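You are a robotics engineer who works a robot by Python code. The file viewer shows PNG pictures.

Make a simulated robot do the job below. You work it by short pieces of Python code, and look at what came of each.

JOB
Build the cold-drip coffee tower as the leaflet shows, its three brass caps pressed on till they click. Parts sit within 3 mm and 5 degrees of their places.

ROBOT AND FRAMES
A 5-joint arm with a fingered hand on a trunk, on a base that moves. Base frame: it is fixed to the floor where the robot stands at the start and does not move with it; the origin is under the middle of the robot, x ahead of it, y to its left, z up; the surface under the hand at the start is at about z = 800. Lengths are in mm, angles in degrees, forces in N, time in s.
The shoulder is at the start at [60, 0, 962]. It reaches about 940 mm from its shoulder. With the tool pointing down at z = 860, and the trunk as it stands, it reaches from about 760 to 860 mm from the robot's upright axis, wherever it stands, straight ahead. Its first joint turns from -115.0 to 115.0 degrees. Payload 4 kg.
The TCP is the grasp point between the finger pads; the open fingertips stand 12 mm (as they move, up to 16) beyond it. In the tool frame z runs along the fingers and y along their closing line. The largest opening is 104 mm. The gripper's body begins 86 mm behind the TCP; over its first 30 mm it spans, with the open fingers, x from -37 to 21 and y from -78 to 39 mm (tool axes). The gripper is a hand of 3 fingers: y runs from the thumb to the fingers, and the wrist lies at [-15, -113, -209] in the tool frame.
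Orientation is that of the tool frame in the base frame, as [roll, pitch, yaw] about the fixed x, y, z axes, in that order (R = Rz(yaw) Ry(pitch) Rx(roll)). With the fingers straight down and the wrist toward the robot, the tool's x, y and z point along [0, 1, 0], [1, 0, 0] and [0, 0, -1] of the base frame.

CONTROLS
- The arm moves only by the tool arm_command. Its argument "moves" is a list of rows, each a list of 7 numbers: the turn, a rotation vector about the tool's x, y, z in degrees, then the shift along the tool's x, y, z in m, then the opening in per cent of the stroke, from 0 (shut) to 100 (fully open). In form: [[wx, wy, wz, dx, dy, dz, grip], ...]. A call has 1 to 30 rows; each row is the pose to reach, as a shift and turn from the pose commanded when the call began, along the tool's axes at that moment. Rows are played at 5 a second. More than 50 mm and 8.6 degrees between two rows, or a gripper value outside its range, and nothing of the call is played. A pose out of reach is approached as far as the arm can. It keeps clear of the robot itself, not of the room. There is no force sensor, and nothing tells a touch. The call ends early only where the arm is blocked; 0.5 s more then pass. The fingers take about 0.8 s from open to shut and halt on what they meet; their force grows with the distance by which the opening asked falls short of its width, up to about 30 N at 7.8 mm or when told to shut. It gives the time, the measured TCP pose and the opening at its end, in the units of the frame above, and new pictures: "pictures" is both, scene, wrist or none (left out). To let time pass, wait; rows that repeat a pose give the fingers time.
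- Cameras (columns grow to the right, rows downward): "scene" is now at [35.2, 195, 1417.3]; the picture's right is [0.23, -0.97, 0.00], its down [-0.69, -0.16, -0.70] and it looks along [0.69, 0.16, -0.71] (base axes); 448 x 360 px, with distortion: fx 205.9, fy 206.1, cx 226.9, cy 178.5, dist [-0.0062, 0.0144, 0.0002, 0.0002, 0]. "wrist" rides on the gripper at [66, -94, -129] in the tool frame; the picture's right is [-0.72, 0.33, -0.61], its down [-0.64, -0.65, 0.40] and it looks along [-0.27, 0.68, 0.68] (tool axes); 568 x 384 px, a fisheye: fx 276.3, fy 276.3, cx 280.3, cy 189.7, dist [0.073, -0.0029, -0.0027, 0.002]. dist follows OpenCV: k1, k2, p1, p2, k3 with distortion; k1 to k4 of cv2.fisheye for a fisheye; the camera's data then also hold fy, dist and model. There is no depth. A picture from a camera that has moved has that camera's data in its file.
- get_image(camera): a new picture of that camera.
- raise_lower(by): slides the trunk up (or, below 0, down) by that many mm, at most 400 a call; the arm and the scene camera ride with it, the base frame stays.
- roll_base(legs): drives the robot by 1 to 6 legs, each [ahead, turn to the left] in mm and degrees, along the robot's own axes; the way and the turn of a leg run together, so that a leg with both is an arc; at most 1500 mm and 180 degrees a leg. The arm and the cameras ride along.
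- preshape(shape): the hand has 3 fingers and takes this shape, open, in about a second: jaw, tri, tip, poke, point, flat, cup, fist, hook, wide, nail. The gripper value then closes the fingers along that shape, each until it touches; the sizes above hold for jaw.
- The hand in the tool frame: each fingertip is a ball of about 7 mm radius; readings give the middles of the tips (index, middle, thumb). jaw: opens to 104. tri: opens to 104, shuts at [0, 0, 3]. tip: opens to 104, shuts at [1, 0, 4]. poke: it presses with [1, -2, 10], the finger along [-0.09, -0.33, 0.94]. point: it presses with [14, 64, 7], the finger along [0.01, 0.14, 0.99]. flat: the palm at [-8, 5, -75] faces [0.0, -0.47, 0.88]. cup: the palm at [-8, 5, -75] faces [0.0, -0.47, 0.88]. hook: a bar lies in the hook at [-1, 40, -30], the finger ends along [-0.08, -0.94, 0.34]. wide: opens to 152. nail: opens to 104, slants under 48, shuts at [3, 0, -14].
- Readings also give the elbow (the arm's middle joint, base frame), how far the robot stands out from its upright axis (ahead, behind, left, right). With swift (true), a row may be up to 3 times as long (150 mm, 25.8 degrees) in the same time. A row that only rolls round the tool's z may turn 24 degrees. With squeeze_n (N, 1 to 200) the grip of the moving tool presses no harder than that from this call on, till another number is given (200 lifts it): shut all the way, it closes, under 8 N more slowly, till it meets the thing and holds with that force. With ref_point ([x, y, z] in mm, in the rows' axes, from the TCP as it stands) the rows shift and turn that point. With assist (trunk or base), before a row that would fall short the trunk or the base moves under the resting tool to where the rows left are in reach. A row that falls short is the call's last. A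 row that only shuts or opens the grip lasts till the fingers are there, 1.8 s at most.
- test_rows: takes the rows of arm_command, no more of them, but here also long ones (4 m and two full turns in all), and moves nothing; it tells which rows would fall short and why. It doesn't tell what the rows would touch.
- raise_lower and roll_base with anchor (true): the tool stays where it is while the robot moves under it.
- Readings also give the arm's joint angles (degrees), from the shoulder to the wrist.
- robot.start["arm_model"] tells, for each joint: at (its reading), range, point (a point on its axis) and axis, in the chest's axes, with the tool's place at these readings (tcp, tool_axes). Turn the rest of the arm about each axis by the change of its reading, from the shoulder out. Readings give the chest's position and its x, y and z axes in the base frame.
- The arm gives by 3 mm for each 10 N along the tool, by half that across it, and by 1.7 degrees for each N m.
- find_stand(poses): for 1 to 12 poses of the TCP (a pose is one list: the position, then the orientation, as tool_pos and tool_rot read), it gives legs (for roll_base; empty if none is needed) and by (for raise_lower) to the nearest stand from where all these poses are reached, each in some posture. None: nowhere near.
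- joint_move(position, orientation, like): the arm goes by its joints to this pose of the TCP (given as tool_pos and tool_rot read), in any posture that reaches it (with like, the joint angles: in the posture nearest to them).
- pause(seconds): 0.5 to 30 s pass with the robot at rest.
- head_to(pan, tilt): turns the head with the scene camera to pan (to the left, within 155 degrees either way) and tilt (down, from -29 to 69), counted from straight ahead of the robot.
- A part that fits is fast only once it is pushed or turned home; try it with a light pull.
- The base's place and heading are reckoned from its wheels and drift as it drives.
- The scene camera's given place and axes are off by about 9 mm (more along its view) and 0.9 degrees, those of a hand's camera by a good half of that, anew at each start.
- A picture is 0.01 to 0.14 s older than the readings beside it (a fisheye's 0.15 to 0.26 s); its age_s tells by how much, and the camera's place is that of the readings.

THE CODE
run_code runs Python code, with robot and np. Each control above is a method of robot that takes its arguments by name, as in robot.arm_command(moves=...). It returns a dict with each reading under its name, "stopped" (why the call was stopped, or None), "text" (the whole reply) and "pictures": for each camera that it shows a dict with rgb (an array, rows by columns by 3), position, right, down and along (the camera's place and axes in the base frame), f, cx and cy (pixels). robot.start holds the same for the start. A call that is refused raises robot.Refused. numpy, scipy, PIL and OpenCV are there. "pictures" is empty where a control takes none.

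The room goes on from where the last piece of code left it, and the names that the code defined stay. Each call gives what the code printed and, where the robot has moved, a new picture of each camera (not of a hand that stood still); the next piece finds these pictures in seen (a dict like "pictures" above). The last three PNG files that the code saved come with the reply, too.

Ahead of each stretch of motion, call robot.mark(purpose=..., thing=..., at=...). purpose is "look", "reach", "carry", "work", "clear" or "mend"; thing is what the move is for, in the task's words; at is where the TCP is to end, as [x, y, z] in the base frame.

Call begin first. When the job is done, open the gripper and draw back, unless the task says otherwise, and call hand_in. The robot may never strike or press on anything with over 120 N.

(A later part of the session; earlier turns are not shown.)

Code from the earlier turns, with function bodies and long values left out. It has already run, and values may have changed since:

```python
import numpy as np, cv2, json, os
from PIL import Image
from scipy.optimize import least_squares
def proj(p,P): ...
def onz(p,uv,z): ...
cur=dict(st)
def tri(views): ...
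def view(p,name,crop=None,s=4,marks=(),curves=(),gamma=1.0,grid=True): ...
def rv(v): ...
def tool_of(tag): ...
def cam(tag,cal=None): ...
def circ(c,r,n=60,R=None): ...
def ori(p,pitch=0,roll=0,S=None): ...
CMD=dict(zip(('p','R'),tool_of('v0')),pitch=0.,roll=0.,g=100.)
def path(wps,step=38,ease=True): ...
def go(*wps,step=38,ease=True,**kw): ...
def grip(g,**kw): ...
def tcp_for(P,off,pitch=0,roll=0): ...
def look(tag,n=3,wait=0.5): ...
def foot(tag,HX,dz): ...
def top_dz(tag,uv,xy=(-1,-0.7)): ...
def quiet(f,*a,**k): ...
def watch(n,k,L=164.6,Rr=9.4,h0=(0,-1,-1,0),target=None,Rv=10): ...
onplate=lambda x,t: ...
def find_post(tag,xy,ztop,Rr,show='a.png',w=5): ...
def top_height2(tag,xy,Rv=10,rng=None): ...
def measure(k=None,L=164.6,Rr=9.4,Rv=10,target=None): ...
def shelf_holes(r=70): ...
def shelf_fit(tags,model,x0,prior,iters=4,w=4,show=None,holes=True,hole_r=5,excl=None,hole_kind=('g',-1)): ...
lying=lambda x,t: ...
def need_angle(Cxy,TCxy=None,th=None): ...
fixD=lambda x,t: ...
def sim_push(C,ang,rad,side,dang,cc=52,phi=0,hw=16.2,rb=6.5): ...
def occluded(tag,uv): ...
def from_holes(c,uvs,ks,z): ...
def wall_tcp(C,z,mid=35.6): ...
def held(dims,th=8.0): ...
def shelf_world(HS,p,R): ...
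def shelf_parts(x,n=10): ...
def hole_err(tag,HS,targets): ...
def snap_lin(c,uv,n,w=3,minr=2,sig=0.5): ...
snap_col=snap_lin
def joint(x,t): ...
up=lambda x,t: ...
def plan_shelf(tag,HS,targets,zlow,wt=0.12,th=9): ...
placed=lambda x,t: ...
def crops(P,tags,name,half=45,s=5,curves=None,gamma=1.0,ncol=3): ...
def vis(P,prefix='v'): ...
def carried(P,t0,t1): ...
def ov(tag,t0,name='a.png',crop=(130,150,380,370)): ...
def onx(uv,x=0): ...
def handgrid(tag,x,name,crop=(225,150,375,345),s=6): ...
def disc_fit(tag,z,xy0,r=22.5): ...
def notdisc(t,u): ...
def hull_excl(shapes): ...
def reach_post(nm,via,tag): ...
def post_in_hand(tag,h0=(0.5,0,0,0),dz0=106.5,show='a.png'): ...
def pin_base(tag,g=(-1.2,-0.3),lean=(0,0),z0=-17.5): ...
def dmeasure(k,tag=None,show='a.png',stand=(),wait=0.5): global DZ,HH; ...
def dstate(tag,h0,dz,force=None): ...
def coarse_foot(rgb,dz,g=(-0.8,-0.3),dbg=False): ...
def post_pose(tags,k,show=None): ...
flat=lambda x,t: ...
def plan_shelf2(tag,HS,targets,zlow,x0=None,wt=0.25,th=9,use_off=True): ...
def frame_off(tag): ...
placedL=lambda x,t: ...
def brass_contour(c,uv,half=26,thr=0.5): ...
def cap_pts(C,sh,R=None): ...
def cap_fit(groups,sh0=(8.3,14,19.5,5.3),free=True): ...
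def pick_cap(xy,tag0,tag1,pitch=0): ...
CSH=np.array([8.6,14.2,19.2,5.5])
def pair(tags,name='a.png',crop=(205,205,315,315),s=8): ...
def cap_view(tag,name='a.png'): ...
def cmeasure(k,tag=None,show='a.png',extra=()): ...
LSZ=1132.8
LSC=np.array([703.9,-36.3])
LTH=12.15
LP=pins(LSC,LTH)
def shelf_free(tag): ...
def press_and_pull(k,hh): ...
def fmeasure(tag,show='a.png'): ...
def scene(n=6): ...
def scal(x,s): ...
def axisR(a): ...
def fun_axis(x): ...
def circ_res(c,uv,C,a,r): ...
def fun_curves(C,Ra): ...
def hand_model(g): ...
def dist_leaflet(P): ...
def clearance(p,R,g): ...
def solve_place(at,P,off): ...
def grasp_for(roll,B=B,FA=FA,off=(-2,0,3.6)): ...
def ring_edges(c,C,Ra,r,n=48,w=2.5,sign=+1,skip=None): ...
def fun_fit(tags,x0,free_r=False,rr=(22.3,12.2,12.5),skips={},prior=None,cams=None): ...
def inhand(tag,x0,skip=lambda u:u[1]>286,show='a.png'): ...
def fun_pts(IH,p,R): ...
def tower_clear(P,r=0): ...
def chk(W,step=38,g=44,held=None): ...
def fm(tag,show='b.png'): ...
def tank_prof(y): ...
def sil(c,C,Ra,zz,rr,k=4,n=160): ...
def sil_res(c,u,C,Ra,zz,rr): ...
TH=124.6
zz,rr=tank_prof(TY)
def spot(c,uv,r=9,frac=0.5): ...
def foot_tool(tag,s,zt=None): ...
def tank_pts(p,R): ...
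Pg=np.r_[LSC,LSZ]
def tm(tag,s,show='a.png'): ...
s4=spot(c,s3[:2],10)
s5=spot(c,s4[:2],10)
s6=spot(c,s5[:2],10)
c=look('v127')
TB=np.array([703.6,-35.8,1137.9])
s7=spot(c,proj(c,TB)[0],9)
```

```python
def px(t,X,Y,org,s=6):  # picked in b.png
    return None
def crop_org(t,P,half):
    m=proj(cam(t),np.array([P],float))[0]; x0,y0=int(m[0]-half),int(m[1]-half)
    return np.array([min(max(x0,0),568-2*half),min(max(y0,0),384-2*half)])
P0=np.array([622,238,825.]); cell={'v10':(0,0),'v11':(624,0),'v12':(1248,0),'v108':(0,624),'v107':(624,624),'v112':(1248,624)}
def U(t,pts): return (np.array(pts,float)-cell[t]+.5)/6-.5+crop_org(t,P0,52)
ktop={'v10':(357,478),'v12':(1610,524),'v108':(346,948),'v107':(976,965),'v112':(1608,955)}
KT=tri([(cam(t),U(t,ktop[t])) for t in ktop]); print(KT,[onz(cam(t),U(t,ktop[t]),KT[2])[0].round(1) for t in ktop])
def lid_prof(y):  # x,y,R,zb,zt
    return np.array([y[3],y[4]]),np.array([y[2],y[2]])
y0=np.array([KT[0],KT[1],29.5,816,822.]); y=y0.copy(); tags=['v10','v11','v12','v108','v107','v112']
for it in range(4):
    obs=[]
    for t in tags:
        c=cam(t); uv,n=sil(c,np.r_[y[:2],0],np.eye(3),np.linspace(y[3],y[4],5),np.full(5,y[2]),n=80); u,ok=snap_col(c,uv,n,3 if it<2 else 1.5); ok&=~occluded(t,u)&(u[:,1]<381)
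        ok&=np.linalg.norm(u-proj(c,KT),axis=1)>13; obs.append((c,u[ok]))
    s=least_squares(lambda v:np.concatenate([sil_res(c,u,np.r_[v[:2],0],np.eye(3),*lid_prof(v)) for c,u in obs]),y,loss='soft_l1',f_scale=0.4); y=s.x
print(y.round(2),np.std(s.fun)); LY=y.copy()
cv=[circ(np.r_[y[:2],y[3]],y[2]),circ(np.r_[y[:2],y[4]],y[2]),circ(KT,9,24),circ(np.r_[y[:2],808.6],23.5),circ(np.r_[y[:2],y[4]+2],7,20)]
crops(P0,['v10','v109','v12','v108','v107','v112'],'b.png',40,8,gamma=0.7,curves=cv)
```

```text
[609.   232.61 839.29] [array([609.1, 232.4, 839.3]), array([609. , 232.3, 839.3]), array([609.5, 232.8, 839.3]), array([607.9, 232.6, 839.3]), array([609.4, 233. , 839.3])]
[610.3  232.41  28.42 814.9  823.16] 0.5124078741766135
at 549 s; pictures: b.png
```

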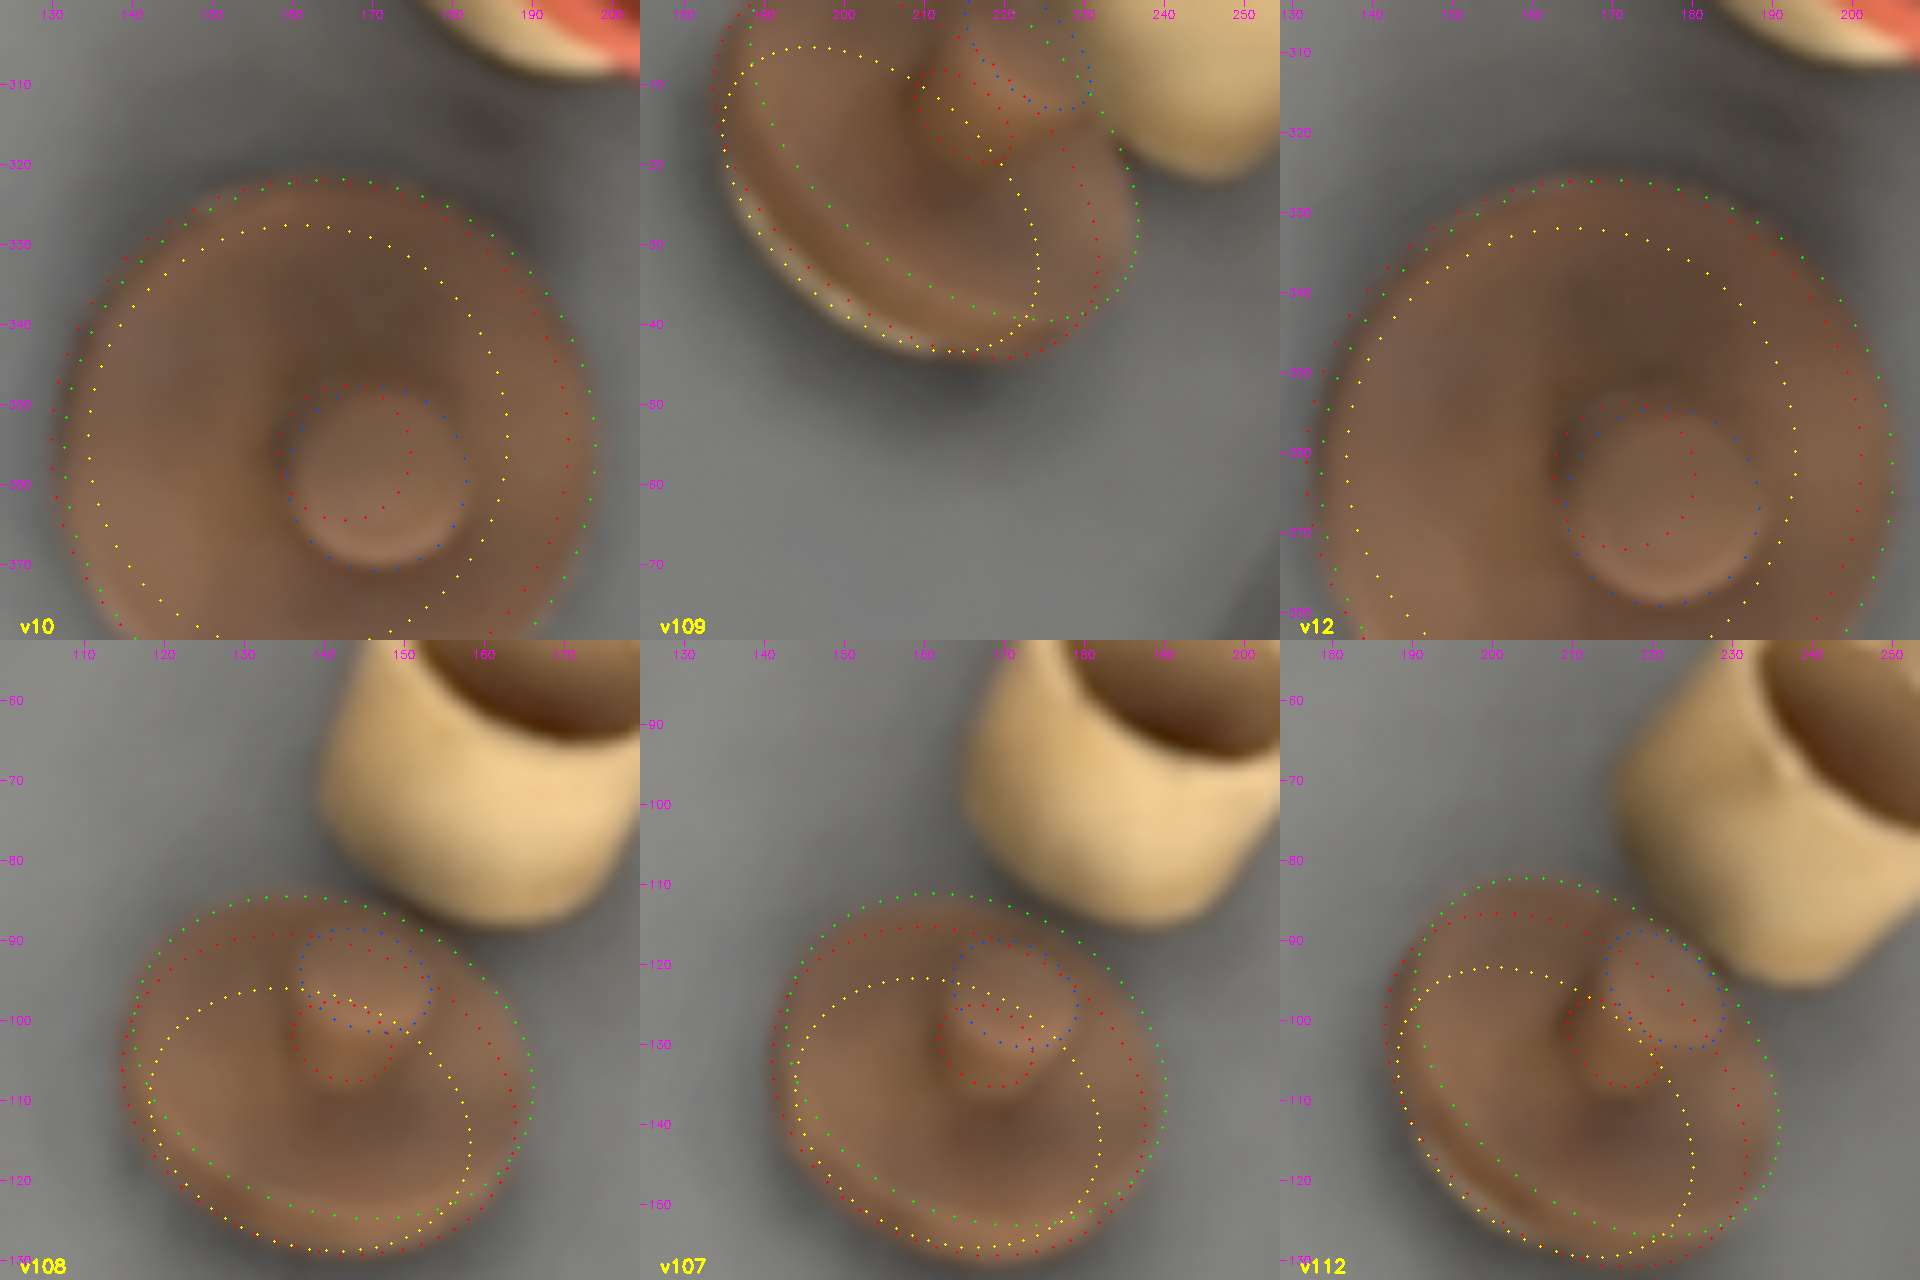

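```python
LD=np.array([609.7,232.5])
pg=tcp_for(np.r_[LD,832.0],(-1.5,0,3.7),0,0); print(pg)
W=[dict(p=[690,70,1300],g=55),dict(p=[640,195,1130],g=38),dict(p=pg+[1,-3,95],g=28),dict(p=pg+[0,0,26],g=27)]
chk(W,g=50)
for x in path(W)[:8]:
    R=ori(x[:3]); H=hand_model(x[5]); P=x[:3]+H[:,:3]@R.T; print('tank',(np.hypot(np.maximum(0,np.linalg.norm(P[:,:2]-TB[:2],axis=1)-np.where(P[:,2]>1245,27,43)),np.maximum(0,P[:,2]-1263))-H[:,3]).min().round())
robot.mark(purpose='reach',thing='wooden lid',at=[float(v) for v in pg])
go(*W,sync=0.15)
c=look('v128')
def lid_curves(C,R=None,zb=816.0):
    R=np.eye(3) if R is None else R; a=R[:,2]
    return [circ(C+7.4*a,28.4,R=R),circ(C+14.5*a,28.4,R=R),circ(C+30.7*a,9,24,R=R),circ(C,23.5,R=R),circ(C+16*a,7.3,20,R=R)]
view(c,'a.png',(170,190,330,340),7,gamma=0.7,curves=[proj(c,q) for q in lid_curves(np.r_[LD,808.6])])
```

```text
[610.01 233.97 835.7 ]
[ 702.8  -21.7 1295.7    0.     0.    64.7] leaf 281.0 hand-tower (133.2, 152.1) held-tower  reach 642.0
[ 699.4    2.9 1296.8    0.     0.    62.1] leaf 281.0 hand-tower (133.6, 153.2) held-tower  reach 628.0
[ 694.2   39.7 1298.6    0.     0.    58.2] leaf 279.0 hand-tower (138.1, 155.0) held-tower  reach 608.0
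[ 688.1   72.2 1291.5    0.     0.    54.6] leaf 271.0 hand-tower (138.0, 147.9) held-tower  reach 588.0
[ 679.9   95.3 1265.6    0.     0.    51.6] leaf 246.0 hand-tower (118.9, 123.7) held-tower  reach 566.0
[ 671.3  116.7 1236.5    0.     0.    48.6] leaf 222.0 hand-tower (103.9, 101.7) held-tower  reach 545.0
[ 662.7  138.2 1207.3    0.     0.    45.7] leaf 201.0 hand-tower (100.2, 89.5) held-tower  reach 525.0
[ 654.1  159.6 1178.1    0.     0.    42.8] leaf 186.0 hand-tower (109.0, 90.9) held-tower  reach 507.0
[ 645.6  181.  1148.9    0.     0.    39.9] leaf 176.0 hand-tower (125.7, 103.4) held-tower  reach 491.0
[ 638.3  196.5 1116.9    0.     0.    37.4] leaf 168.0 hand-tower (135.0, 115.9) held-tower  reach 480.0
[ 632.9  203.8 1081.     0.     0.    35.5] leaf 160.0 hand-tower (133.5, 120.0) held-tower  reach 476.0
[ 627.6  210.4 1044.7    0.     0.    33.7] leaf 154.0 hand-tower (139.3, 122.1) held-tower  reach 475.0
[ 622.3  216.9 1008.5    0.     0.    31.9] leaf 139.0 hand-tower (146.3, 129.9) held-tower  reach 476.0
[617.  223.5 972.2   0.    0.   30.1] leaf 133.0 hand-tower (153.5, 137.7) held-tower  reach 481.0
[612.3 229.4 935.8   0.    0.   28.4] leaf 125.0 hand-tower (160.1, 144.9) held-tower  reach 489.0
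[610.6 232.4 898.9   0.    0.   27.5] leaf 119.0 hand-tower (163.3, 148.2) held-tower  reach 503.0
[610.2 233.4 874.1   0.    0.   27.2] leaf 116.0 hand-tower (164.5, 149.4) held-tower  reach 514.0
[610.  234.  861.7   0.    0.   27. ] leaf 116.0 hand-tower (165.1, 150.0) held-tower  reach 521.0
tank 22.0
tank 23.0
tank 34.0
tank 56.0
tank 71.0
tank 78.0
tank 97.0
tank 120.0
at [609.5 234.  862.4] err [-0.51  0.03  0.7 ] rot err [0.06 0.29 0.18] gap 29.3 stop None t 553.1 chest z 1342.1
at 554 s; pictures: scene, wrist, a.png
```

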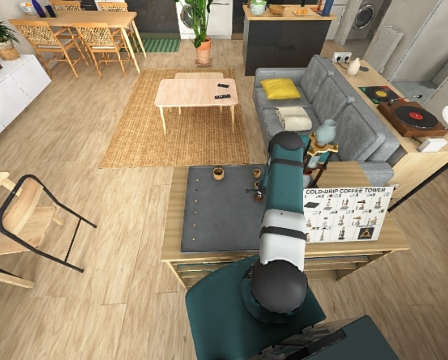

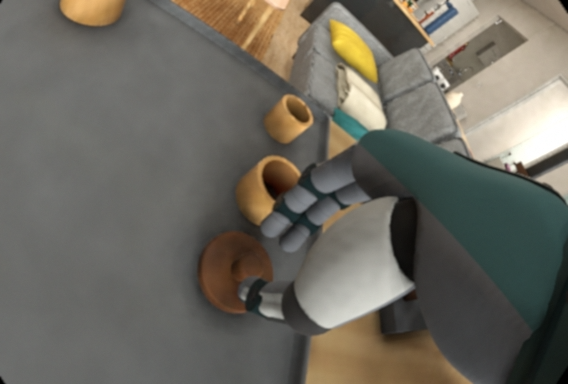

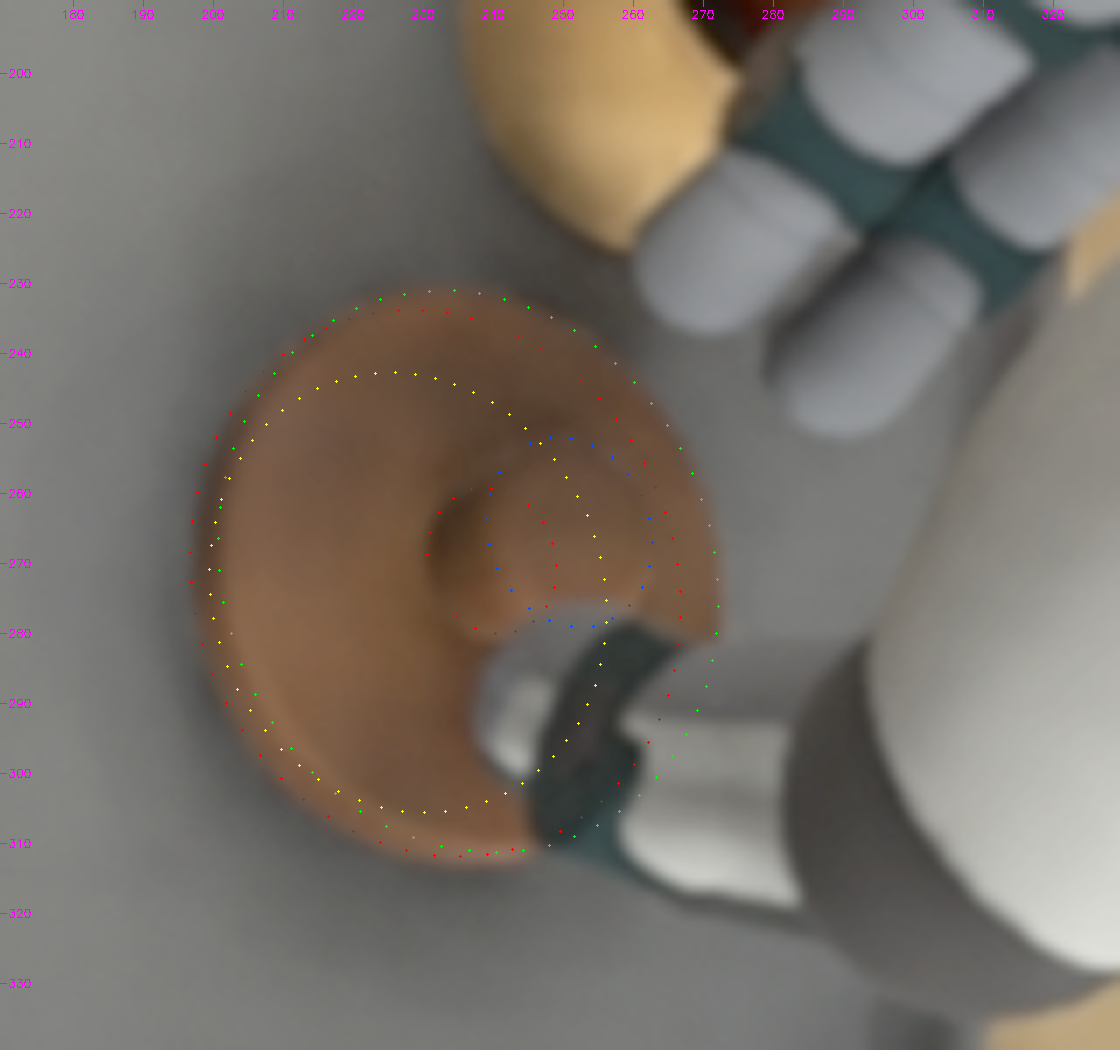

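```python
def lid_fit(tag,C0,free=(0,1),prior=(2,2,1,3,3),keep=None,show=None):
    "C0: centre of the plug's underside; x,y,z,tilt x,tilt y"
    c=cam(tag); x=np.r_[C0,0,0][:5].astype(float); x0=x.copy(); zs=np.array([7.4,9,11,13,14.5]); rs=np.array([28.2,28.4,28.4,28.4,28.0])
    Rx=lambda x:rv([x[3],x[4],0])
    for it in range(4):
        uv,n=sil(c,x[:3],Rx(x),zs,rs,n=100); u,ok=snap_col(c,uv,n,3 if it<2 else 1.5); ok&=~occluded(tag,u)
        if keep: ok&=keep(u)
        u=u[ok]; s=least_squares(lambda v:np.r_[sil_res(c,u,v[:3],Rx(v),zs,rs)/0.3,(v-x0)/prior],x,loss='soft_l1'); x=s.x
    if show: view(c,show,(180,190,340,340),7,gamma=0.7,curves=[u]+[proj(c,q) for q in lid_curves(x[:3],Rx(x))])
    print(tag,x.round(2),len(u),np.std(s.fun).round(2)); return x
x=lid_fit('v128',np.r_[LD,808.6],prior=np.array([2,2,0.3,0.1,0.1]),keep=lambda u:(u[:,0]<240)|(u[:,1]<276))
LD=x[:2]; pg=tcp_for(np.r_[LD,832.0],(-1.5,0,3.7),0,0); e=tool_of('v128')[0]-CMD['p']; print(e)
go(dict(p=pg-0.5*e,g=26),step=13,sync=0)
c=look('v129'); x=lid_fit('v129',np.r_[LD,808.6],prior=np.array([2,2,0.3,0.1,0.1]),keep=lambda u:(u[:,0]<232),show='a.png')
pp,RR=tool_of('v129'); print('knob in tool',RR.T@(np.r_[x[:2],832]-pp),cur['fingertips'])
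```

```text
v128 [608.66 233.33 811.45   0.02  -0.03] 75 1.15
[-0.74  0.52  1.43]
at [610.5 234.6 835.9] err [1.16 0.07 0.91] rot err [0.04 0.2  0.14] gap 29.4 stop None t 555.1 chest z 1342.1
v129 [610.71 233.28 808.62   0.     0.  ] 31 0.33
knob in tool [-1.17  1.7   4.37] [[5.5, 17.7, 3.6], [-11.0, 20.8, 3.3], [-0.6, -17.8, 2.9]]
at 556 s; pictures: scene, wrist, a.png
```

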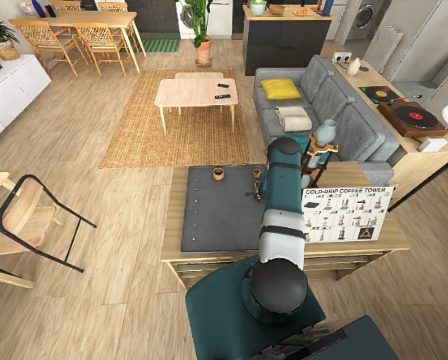

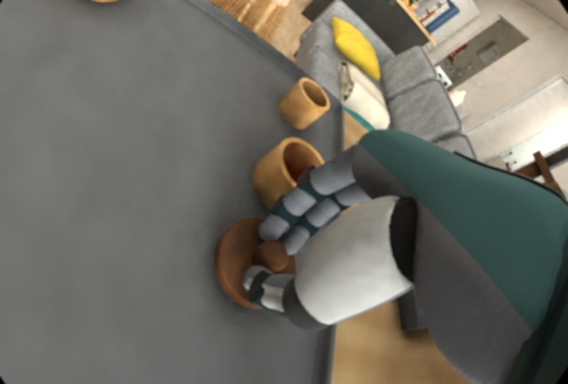

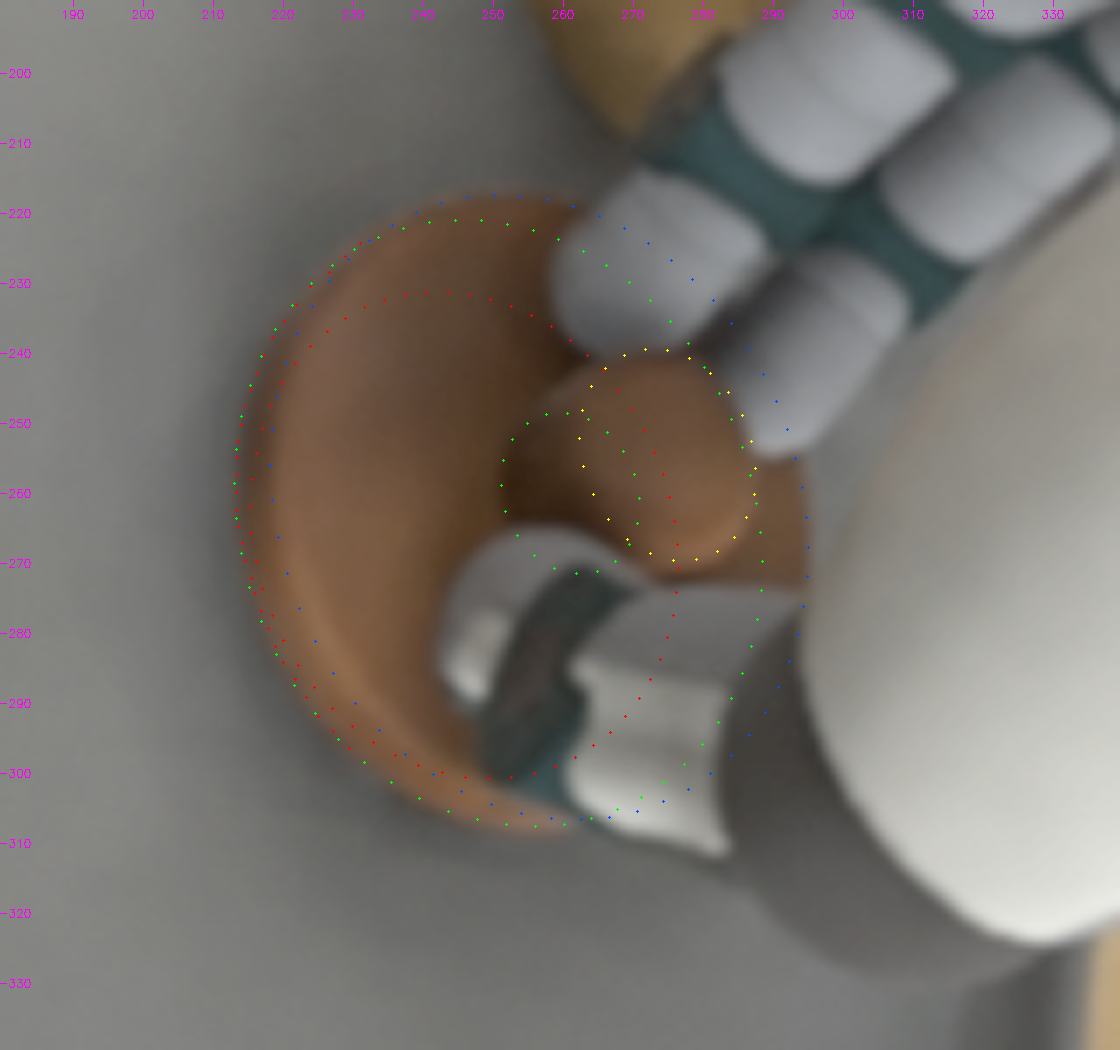

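```python
go(dict(p=CMD['p']+1.6*CMD['R'][:,1]+0.5*CMD['R'][:,0],g=19),sync=0,squeeze_n=12)
grip(0,squeeze_n=12)
c=look('v130'); x=lid_fit('v130',np.r_[x[:2],808.6],prior=np.array([3,3,0.6,1,1]),keep=lambda u:(u[:,0]<258)&((u[:,0]<240)|(u[:,1]<222)|(u[:,1]>301)),show='a.png')
pp,RR=tool_of('v130'); print('plug bottom in tool',RR.T@(x[:3]-pp),cur['finger_gap'],cur['fingertips']); LO=RR.T@(x[:3]-pp)
```

```text
at [611.8 234.8 834.3] err [ 0.79  0.11 -0.69] rot err [0.02 0.1  0.09] gap 21.6 stop None t 556.3 chest z 1342.1
gap 16.6 tips [[6.0, 12.0, 3.7], [-10.8, 16.0, 3.2], [0.9, -10.0, 1.9]] pos [611.7, 234.8, 834.5] [-179.9, 0.0, 78.2] None
v130 [609.11 233.17 808.85   0.55   9.35] 28 2.05
plug bottom in tool [-0.95 -1.39 25.7 ] 16.1 [[5.6, 10.7, 2.0], [-10.8, 16.0, 3.2], [0.9, -10.0, 1.9]]
at 557 s; pictures: scene, wrist, a.png
```

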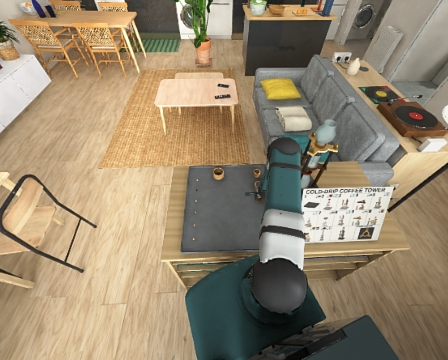

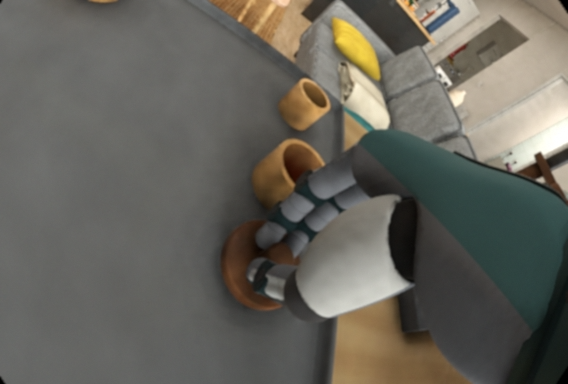

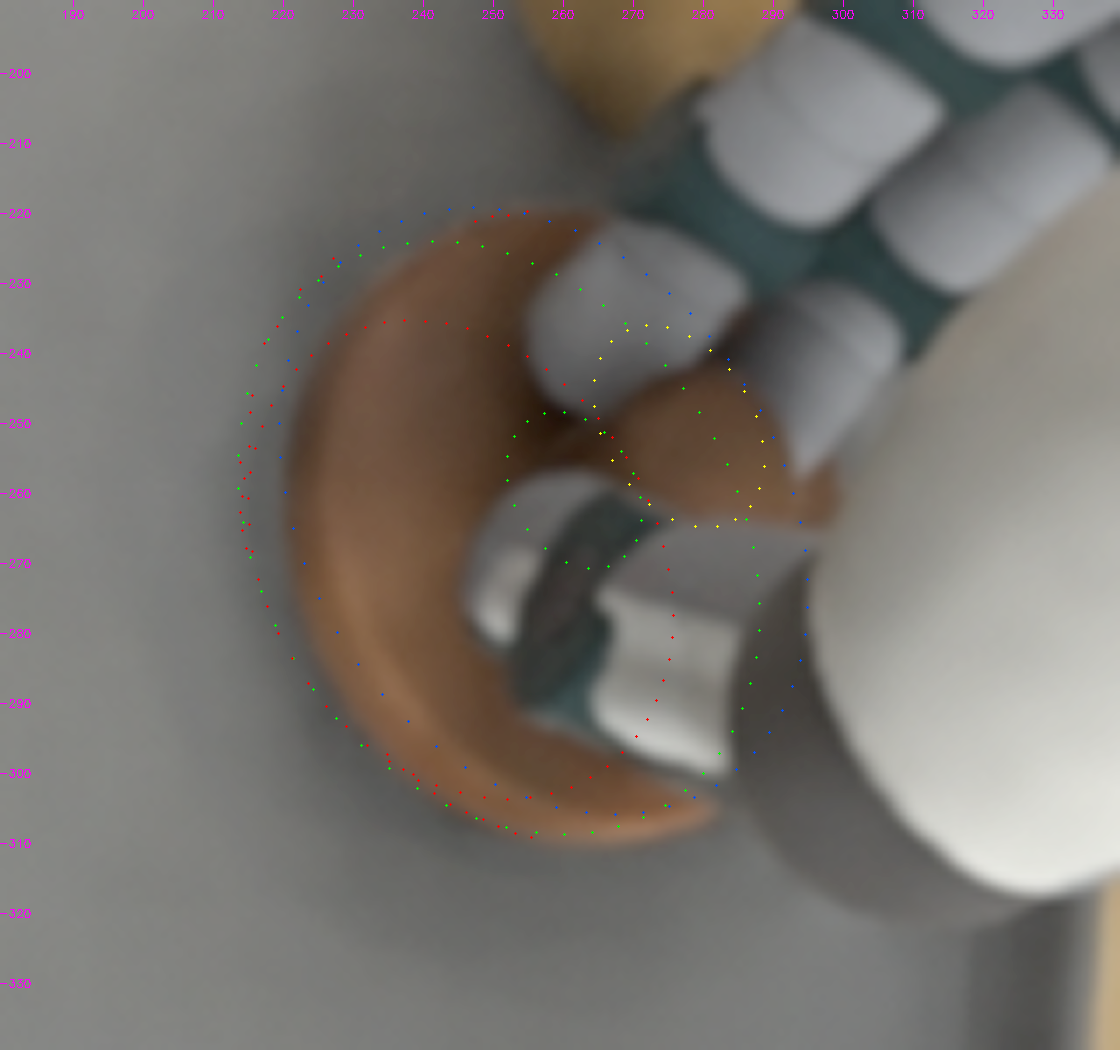

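```python
kp_=lambda u:(u[:,0]<275)&((u[:,0]<240)|((u[:,1]<224)&(u[:,0]<262))|(u[:,1]>303))
x=lid_fit('v130',np.r_[np.array([611.0,230.0]),808.6],prior=np.array([3,3,0.4,0.5,0.5]),keep=kp_,show='a.png')
pp,RR=tool_of('v130'); print('plug bottom in tool',RR.T@(x[:3]-pp),cur['finger_gap'],cur['fingertips']); LO=RR.T@(x[:3]-pp)
for t in cur['fingertips']: d=np.array(t[:2])-LO[:2]; print(np.linalg.norm(d).round(1),np.degrees(np.arctan2(d[1],d[0])).round())
Image.fromarray(np.hstack([view(cam(t),None,(210,200,320,320),8,gamma=0.7) for t in ('v129','v130')])).save('b.png')
```

```text
v130 [611.28 228.99 809.87   0.08   0.17] 55 0.51
plug bottom in tool [-4.59  1.59 24.67] 16.1 [[5.6, 10.7, 2.0], [-10.8, 16.0, 3.2], [0.9, -10.0, 1.9]]
13.7 42.0
15.7 113.0
12.8 -65.0
at 557 s; pictures: a.png, b.png
```

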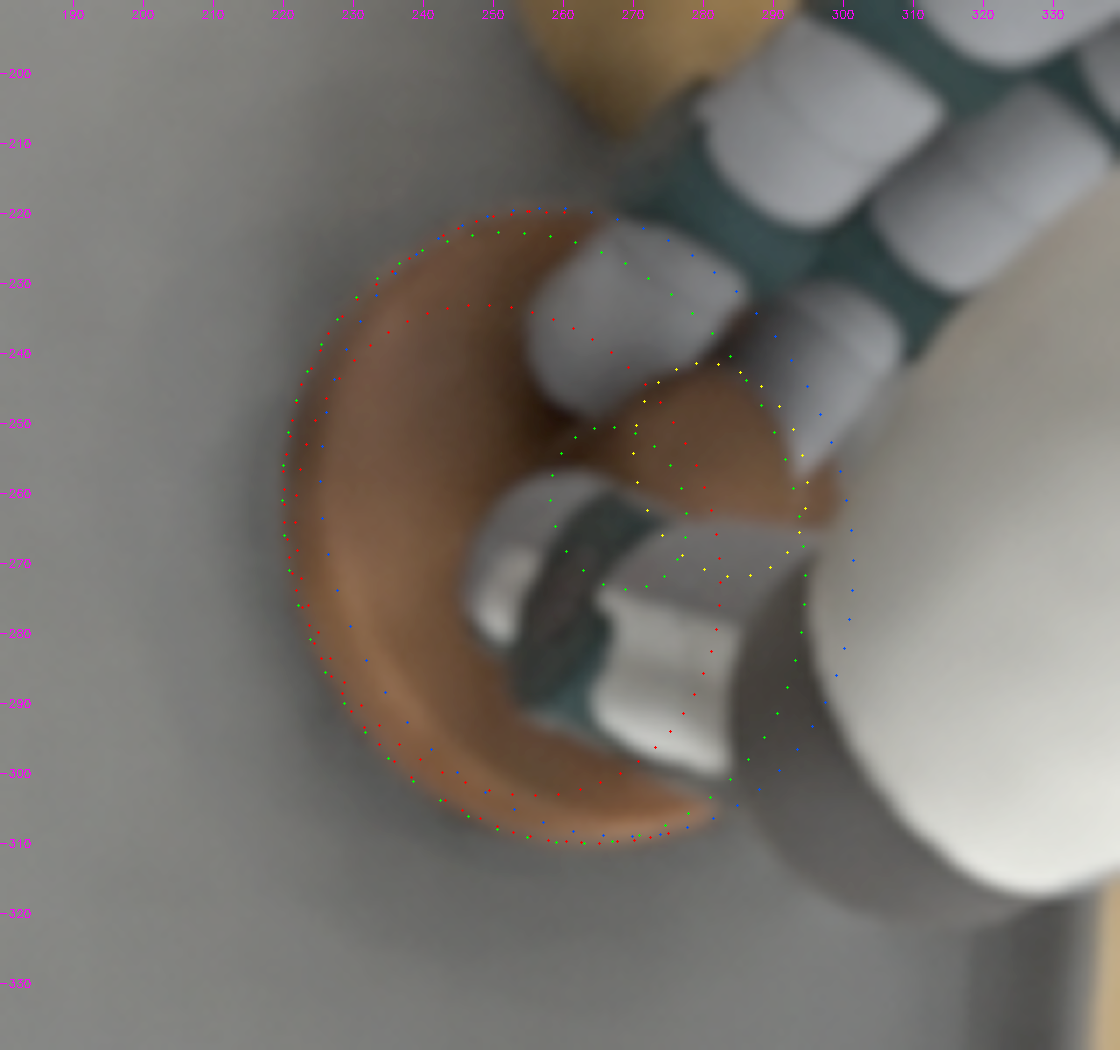

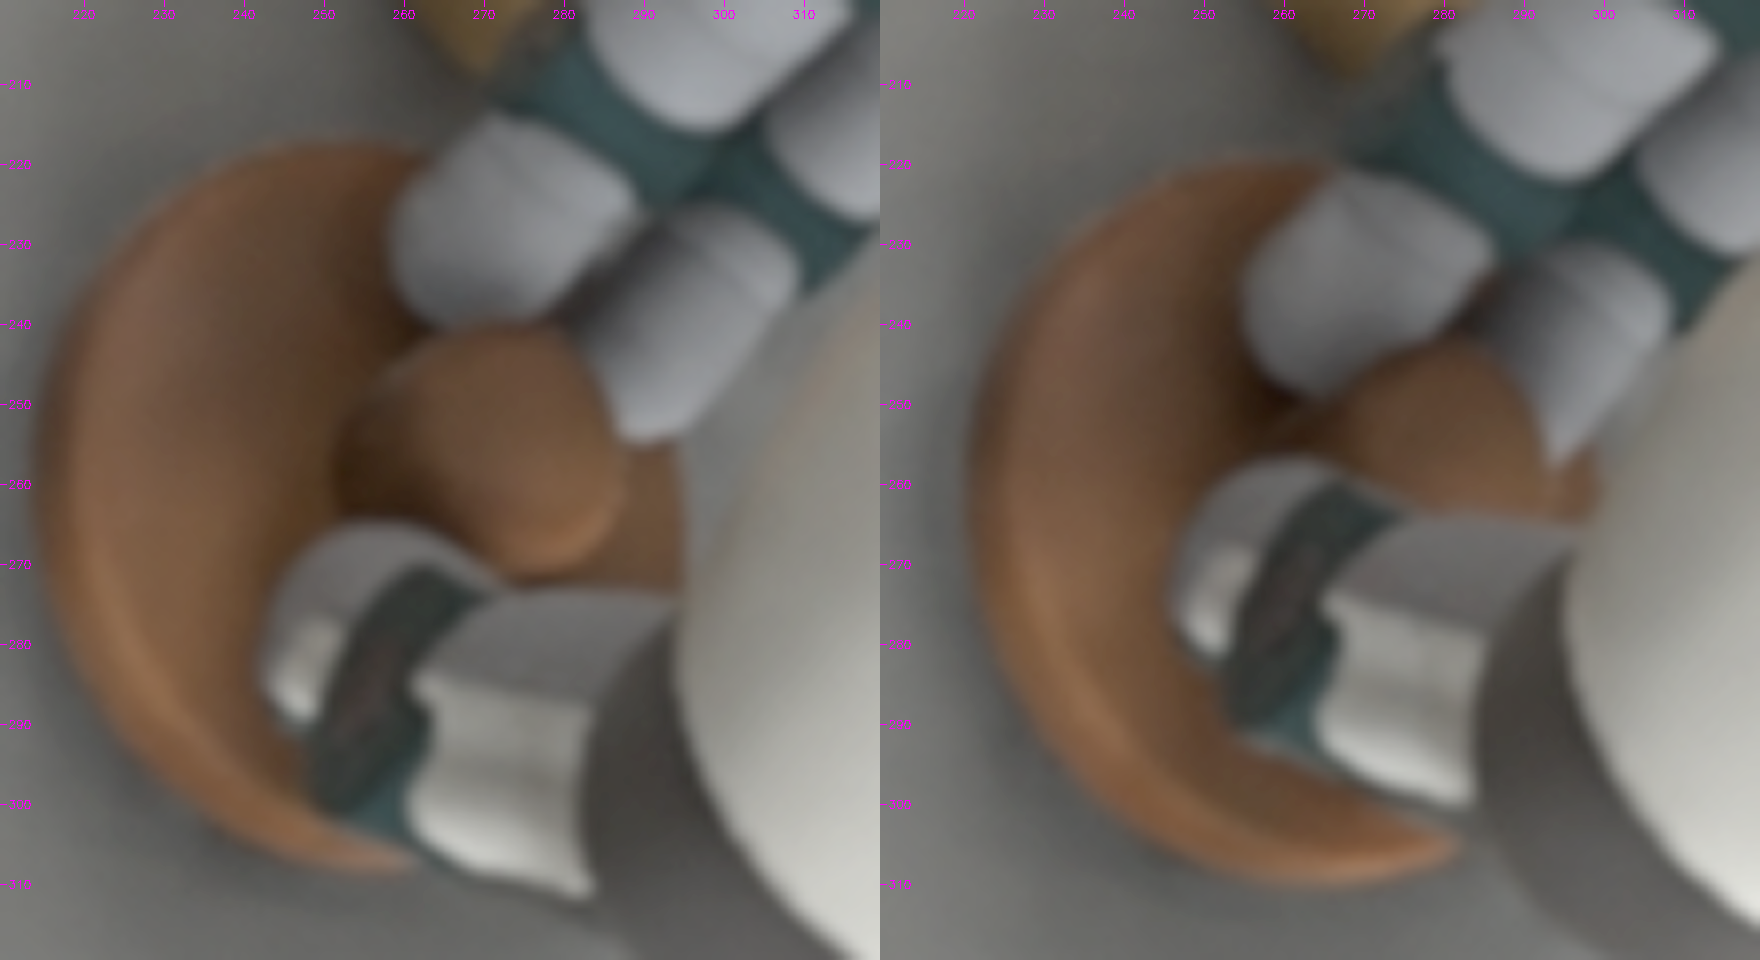

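```python
robot.mark(purpose='carry',thing='wooden lid',at=[704.0,-35.0,1282.0])
go(dict(p=CMD['p']+[0,0,16]),step=6,sync=0.3)
def lid_in_hand(tag,LO,LR=np.eye(3),show='a.png',keep=kp_,prior=np.array([3,3,1.5,4,4])):
    pp,RR=tool_of(tag); x=lid_fit(tag,pp+RR@LO,prior=prior,keep=keep,show=show)
    o=RR.T@(x[:3]-pp); a=RR.T@rv([x[3],x[4],0])[:,2]; print('plug bottom in tool',o.round(2),'axis',a.round(3),'knob',(o+23*a).round(2),cur['finger_gap'],cur['fingertips']); return o,a
c=look('v131',wait=1.0); o,a=lid_in_hand('v131',LO)
Image.fromarray(np.hstack([view(cam(t),None,(210,200,320,320),8,gamma=0.7) for t in ('v130','v131')])).save('b.png')
```

```text
at [611.1 233.5 850.6] err [ 0.09 -1.19 -0.39] rot err [0.04 0.2  0.09] gap 16.0 stop None t 558.7 chest z 1342.1
v131 [611.15 229.72 828.14  -1.06  -1.37] 53 0.49
plug bottom in tool [-4.36  1.56 23.2 ] axis [ 0.01 -0.03 -1.  ] knob [-4.06  0.86  0.21] 16.0 [[5.6, 10.7, 2.0], [-10.8, 16.0, 3.2], [0.9, -10.0, 1.9]]
at 560 s; pictures: scene, wrist, a.png, b.png
```

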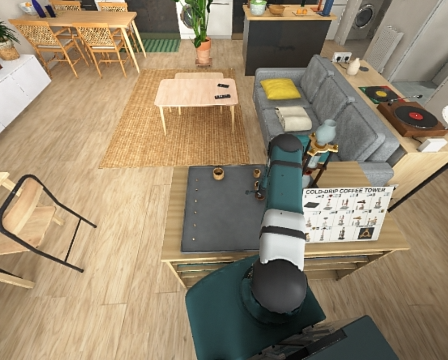

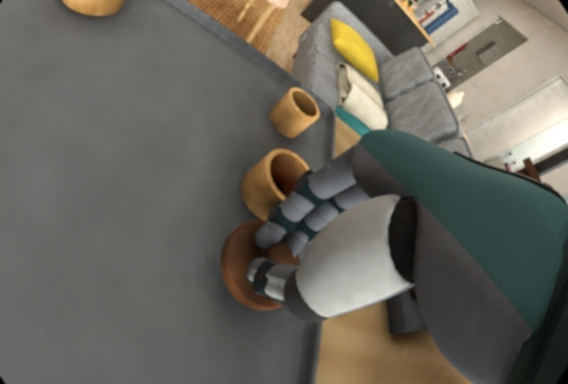

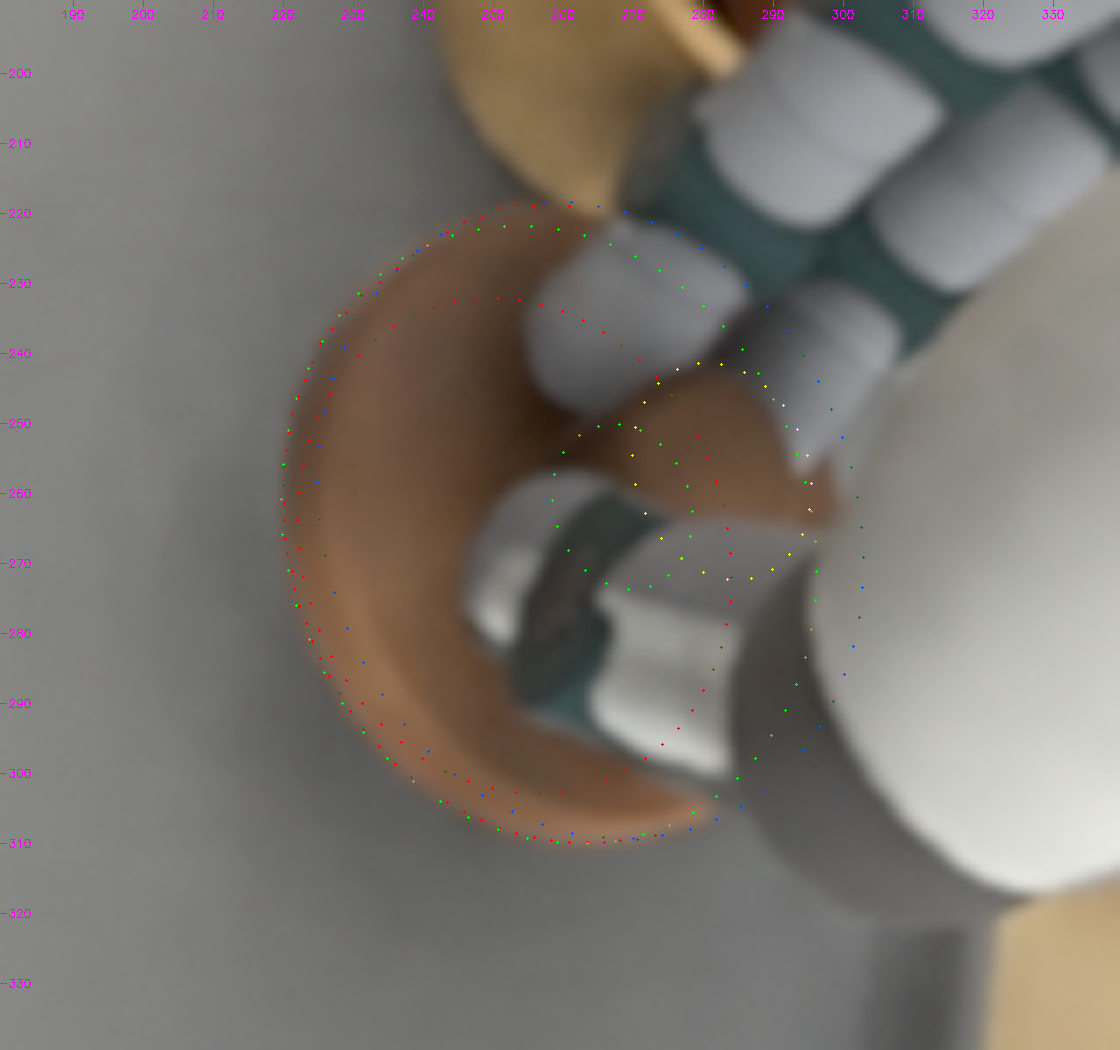

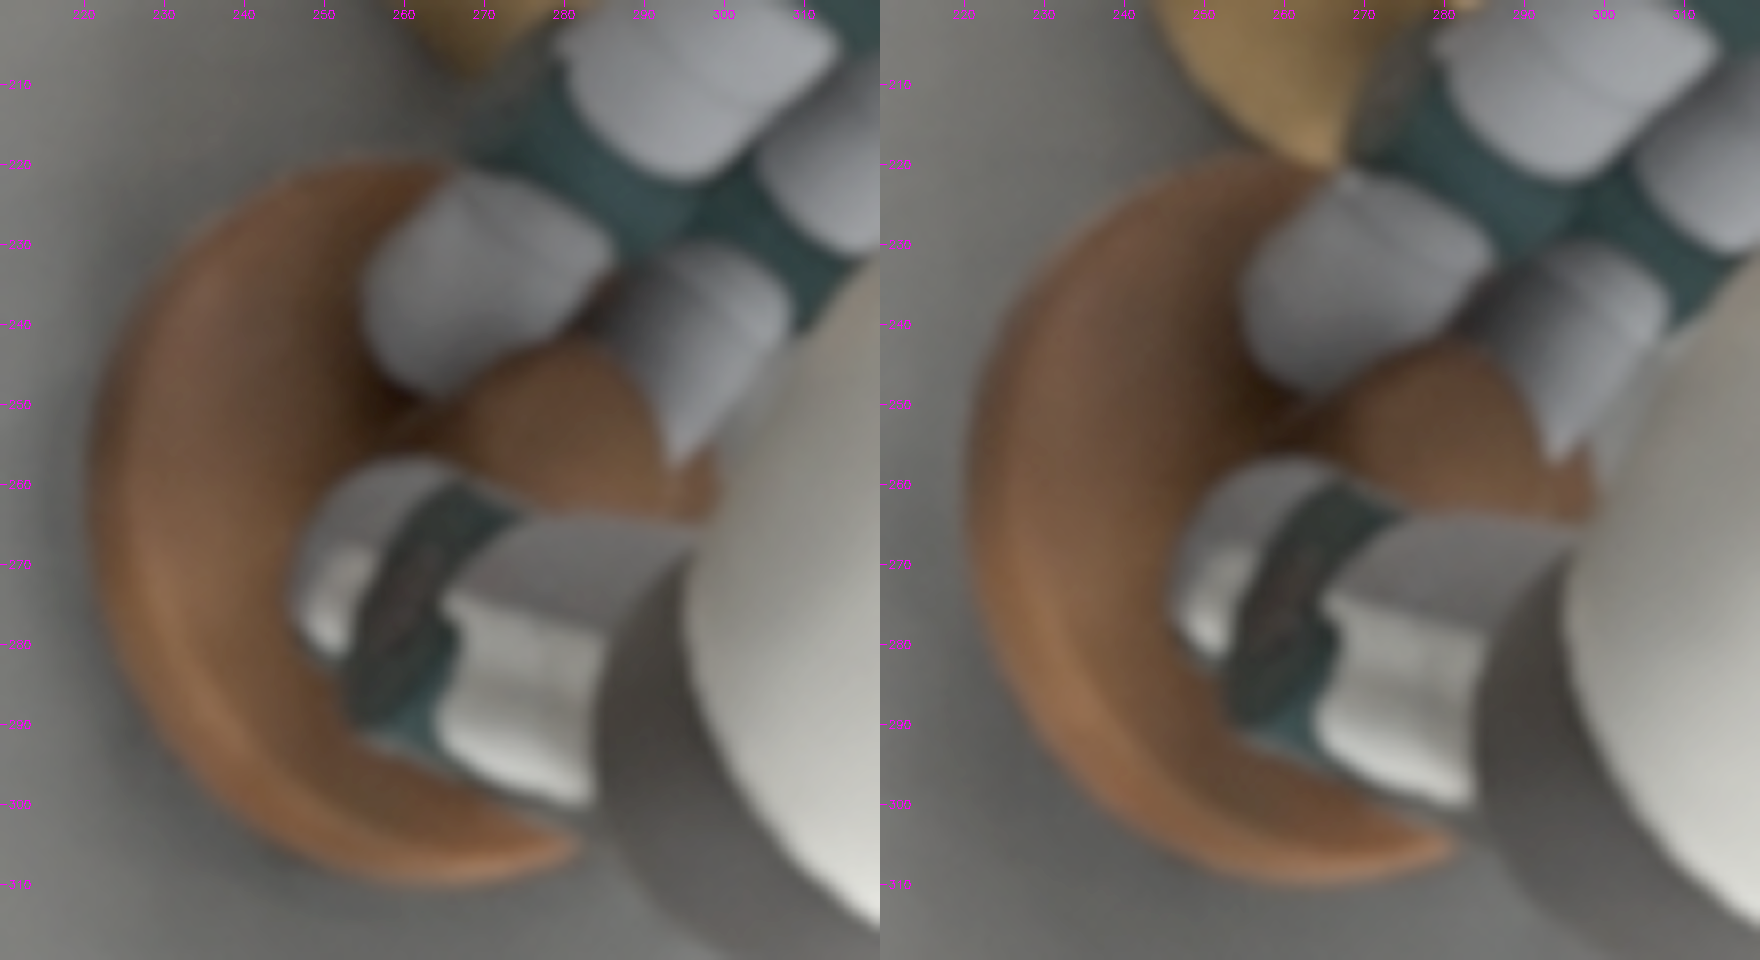

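```python
def lid_fit2(tag,C0,keep,Rfree=True):
    c=cam(tag); x=np.r_[C0[:2],28.6]; zs=np.array([7.4,9,11,13,14.5]); dr=np.array([-0.2,0,0,0,-0.4])
    for it in range(4):
        uv,n=sil(c,np.r_[x[:2],C0[2]],np.eye(3),zs,x[2]+dr,n=120); u,ok=snap_col(c,uv,n,2 if it<2 else 1.5); ok&=~occluded(tag,u)&keep(u); u=u[ok]
        s=least_squares(lambda v:sil_res(c,u,np.r_[v[:2],C0[2]],np.eye(3),zs,v[2]+dr)/0.3,x,loss='soft_l1'); x=s.x
    pp,RR=tool_of(tag); print(tag,x.round(2),len(u),np.std(s.fun).round(2),'in tool',(RR.T@(np.r_[x[:2],C0[2]]-pp)).round(2)); return RR.T@(np.r_[x[:2],C0[2]]-pp)
lid_fit2('v128',np.r_[609.3,233,808.6],lambda u:(u[:,0]<240)|(u[:,1]<276))
LO=lid_fit2('v130',np.r_[611.8,228.6,808.6],kp_)
# tank rim
def rim_fit(tag,C0,keep=None,R0=27.0,fr=False):
    c=cam(tag); x=np.r_[C0[:2],R0]
    for it in range(4):
        uv=proj(c,circ(np.r_[x[:2],C0[2]],x[2],90)); T=np.roll(uv,-1,0)-np.roll(uv,1,0); n=np.c_[T[:,1],-T[:,0]]; n/=np.linalg.norm(n,axis=1)[:,None]
        u,ok=snap_col(c,uv,n,2.0 if it<2 else 1.3,minr=1.0); ok&=~occluded(tag,u)
        if keep: ok&=keep(u)
        u=u[ok]; s=least_squares(lambda v:np.r_[circ_res(c,u,np.r_[v[:2],C0[2]],np.array([0,0,1.]),v[2])/0.3,(v[2]-R0)*(0.3 if fr else 50)],x,loss='soft_l1'); x=s.x
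    print(tag,'rim',x.round(2),len(u),np.std(s.fun).round(2)); return x,u
x1,u1=rim_fit('v119',np.r_[804.8,336.6,933.2],keep=lambda u:u[:,0]>232,fr=True)
x2,u2=rim_fit('v127',np.r_[704.3,-36,1262.5],keep=lambda u:(u[:,0]>228)&(u[:,1]<305),fr=True)
x3,u3=rim_fit('v127',np.r_[704.3,-36,1262.5],keep=lambda u:(u[:,0]<236)&(u[:,1]>244),R0=24.3,fr=True)
x4,u4=rim_fit('v119',np.r_[804.8,336.6,933.2],keep=lambda u:(u[:,0]<250)&(u[:,1]>244),R0=24.3,fr=True)
sh=[np.vstack([circ(TB+[0,0,z],r+2.5,24) for z,r in zip(zz[::3],rr[::3])])]+[cap_pts(np.r_[LP[j],LSZ],CSH) for j in range(3)]
xs=quiet(shelf_fit,['v127'],placedL,[*LSC,LSZ,LTH,0,0],np.array([3,3,1,0.5,0.5,0.5]),holes=False,excl=hull_excl(sh),w=3); print('shelf',xs.round(2))
Image.fromarray(np.hstack([view(cam('v127'),None,(195,215,295,320),9,curves=[np.vstack([u2,u3]),proj(cam('v127'),circ(np.r_[x2[:2],1262.5],x2[2])),proj(cam('v127'),circ(np.r_[x3[:2],1262.5],x3[2]))]),view(cam('v119'),None,(195,215,295,320),9,curves=[np.vstack([u1,u4])])])).save('a.png')
```

```text
v128 [609.74 231.93  28.96] 90 0.52 in tool [-2.42  1.24 54.63]
v130 [611.98 228.14  28.75] 67 0.34 in tool [-5.28  2.45 25.94]
v119 rim [804.86 336.46  26.98] 53 0.31
v127 rim [704.27 -35.71  26.95] 44 0.65
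v127 rim [704.12 -35.27  24.09] 27 0.34
v119 rim [804.75 336.59  24.35] 28 0.41
shelf [ 703.5   -35.82 1133.26   12.22    0.22    0.04]
at 560 s; pictures: a.png
```

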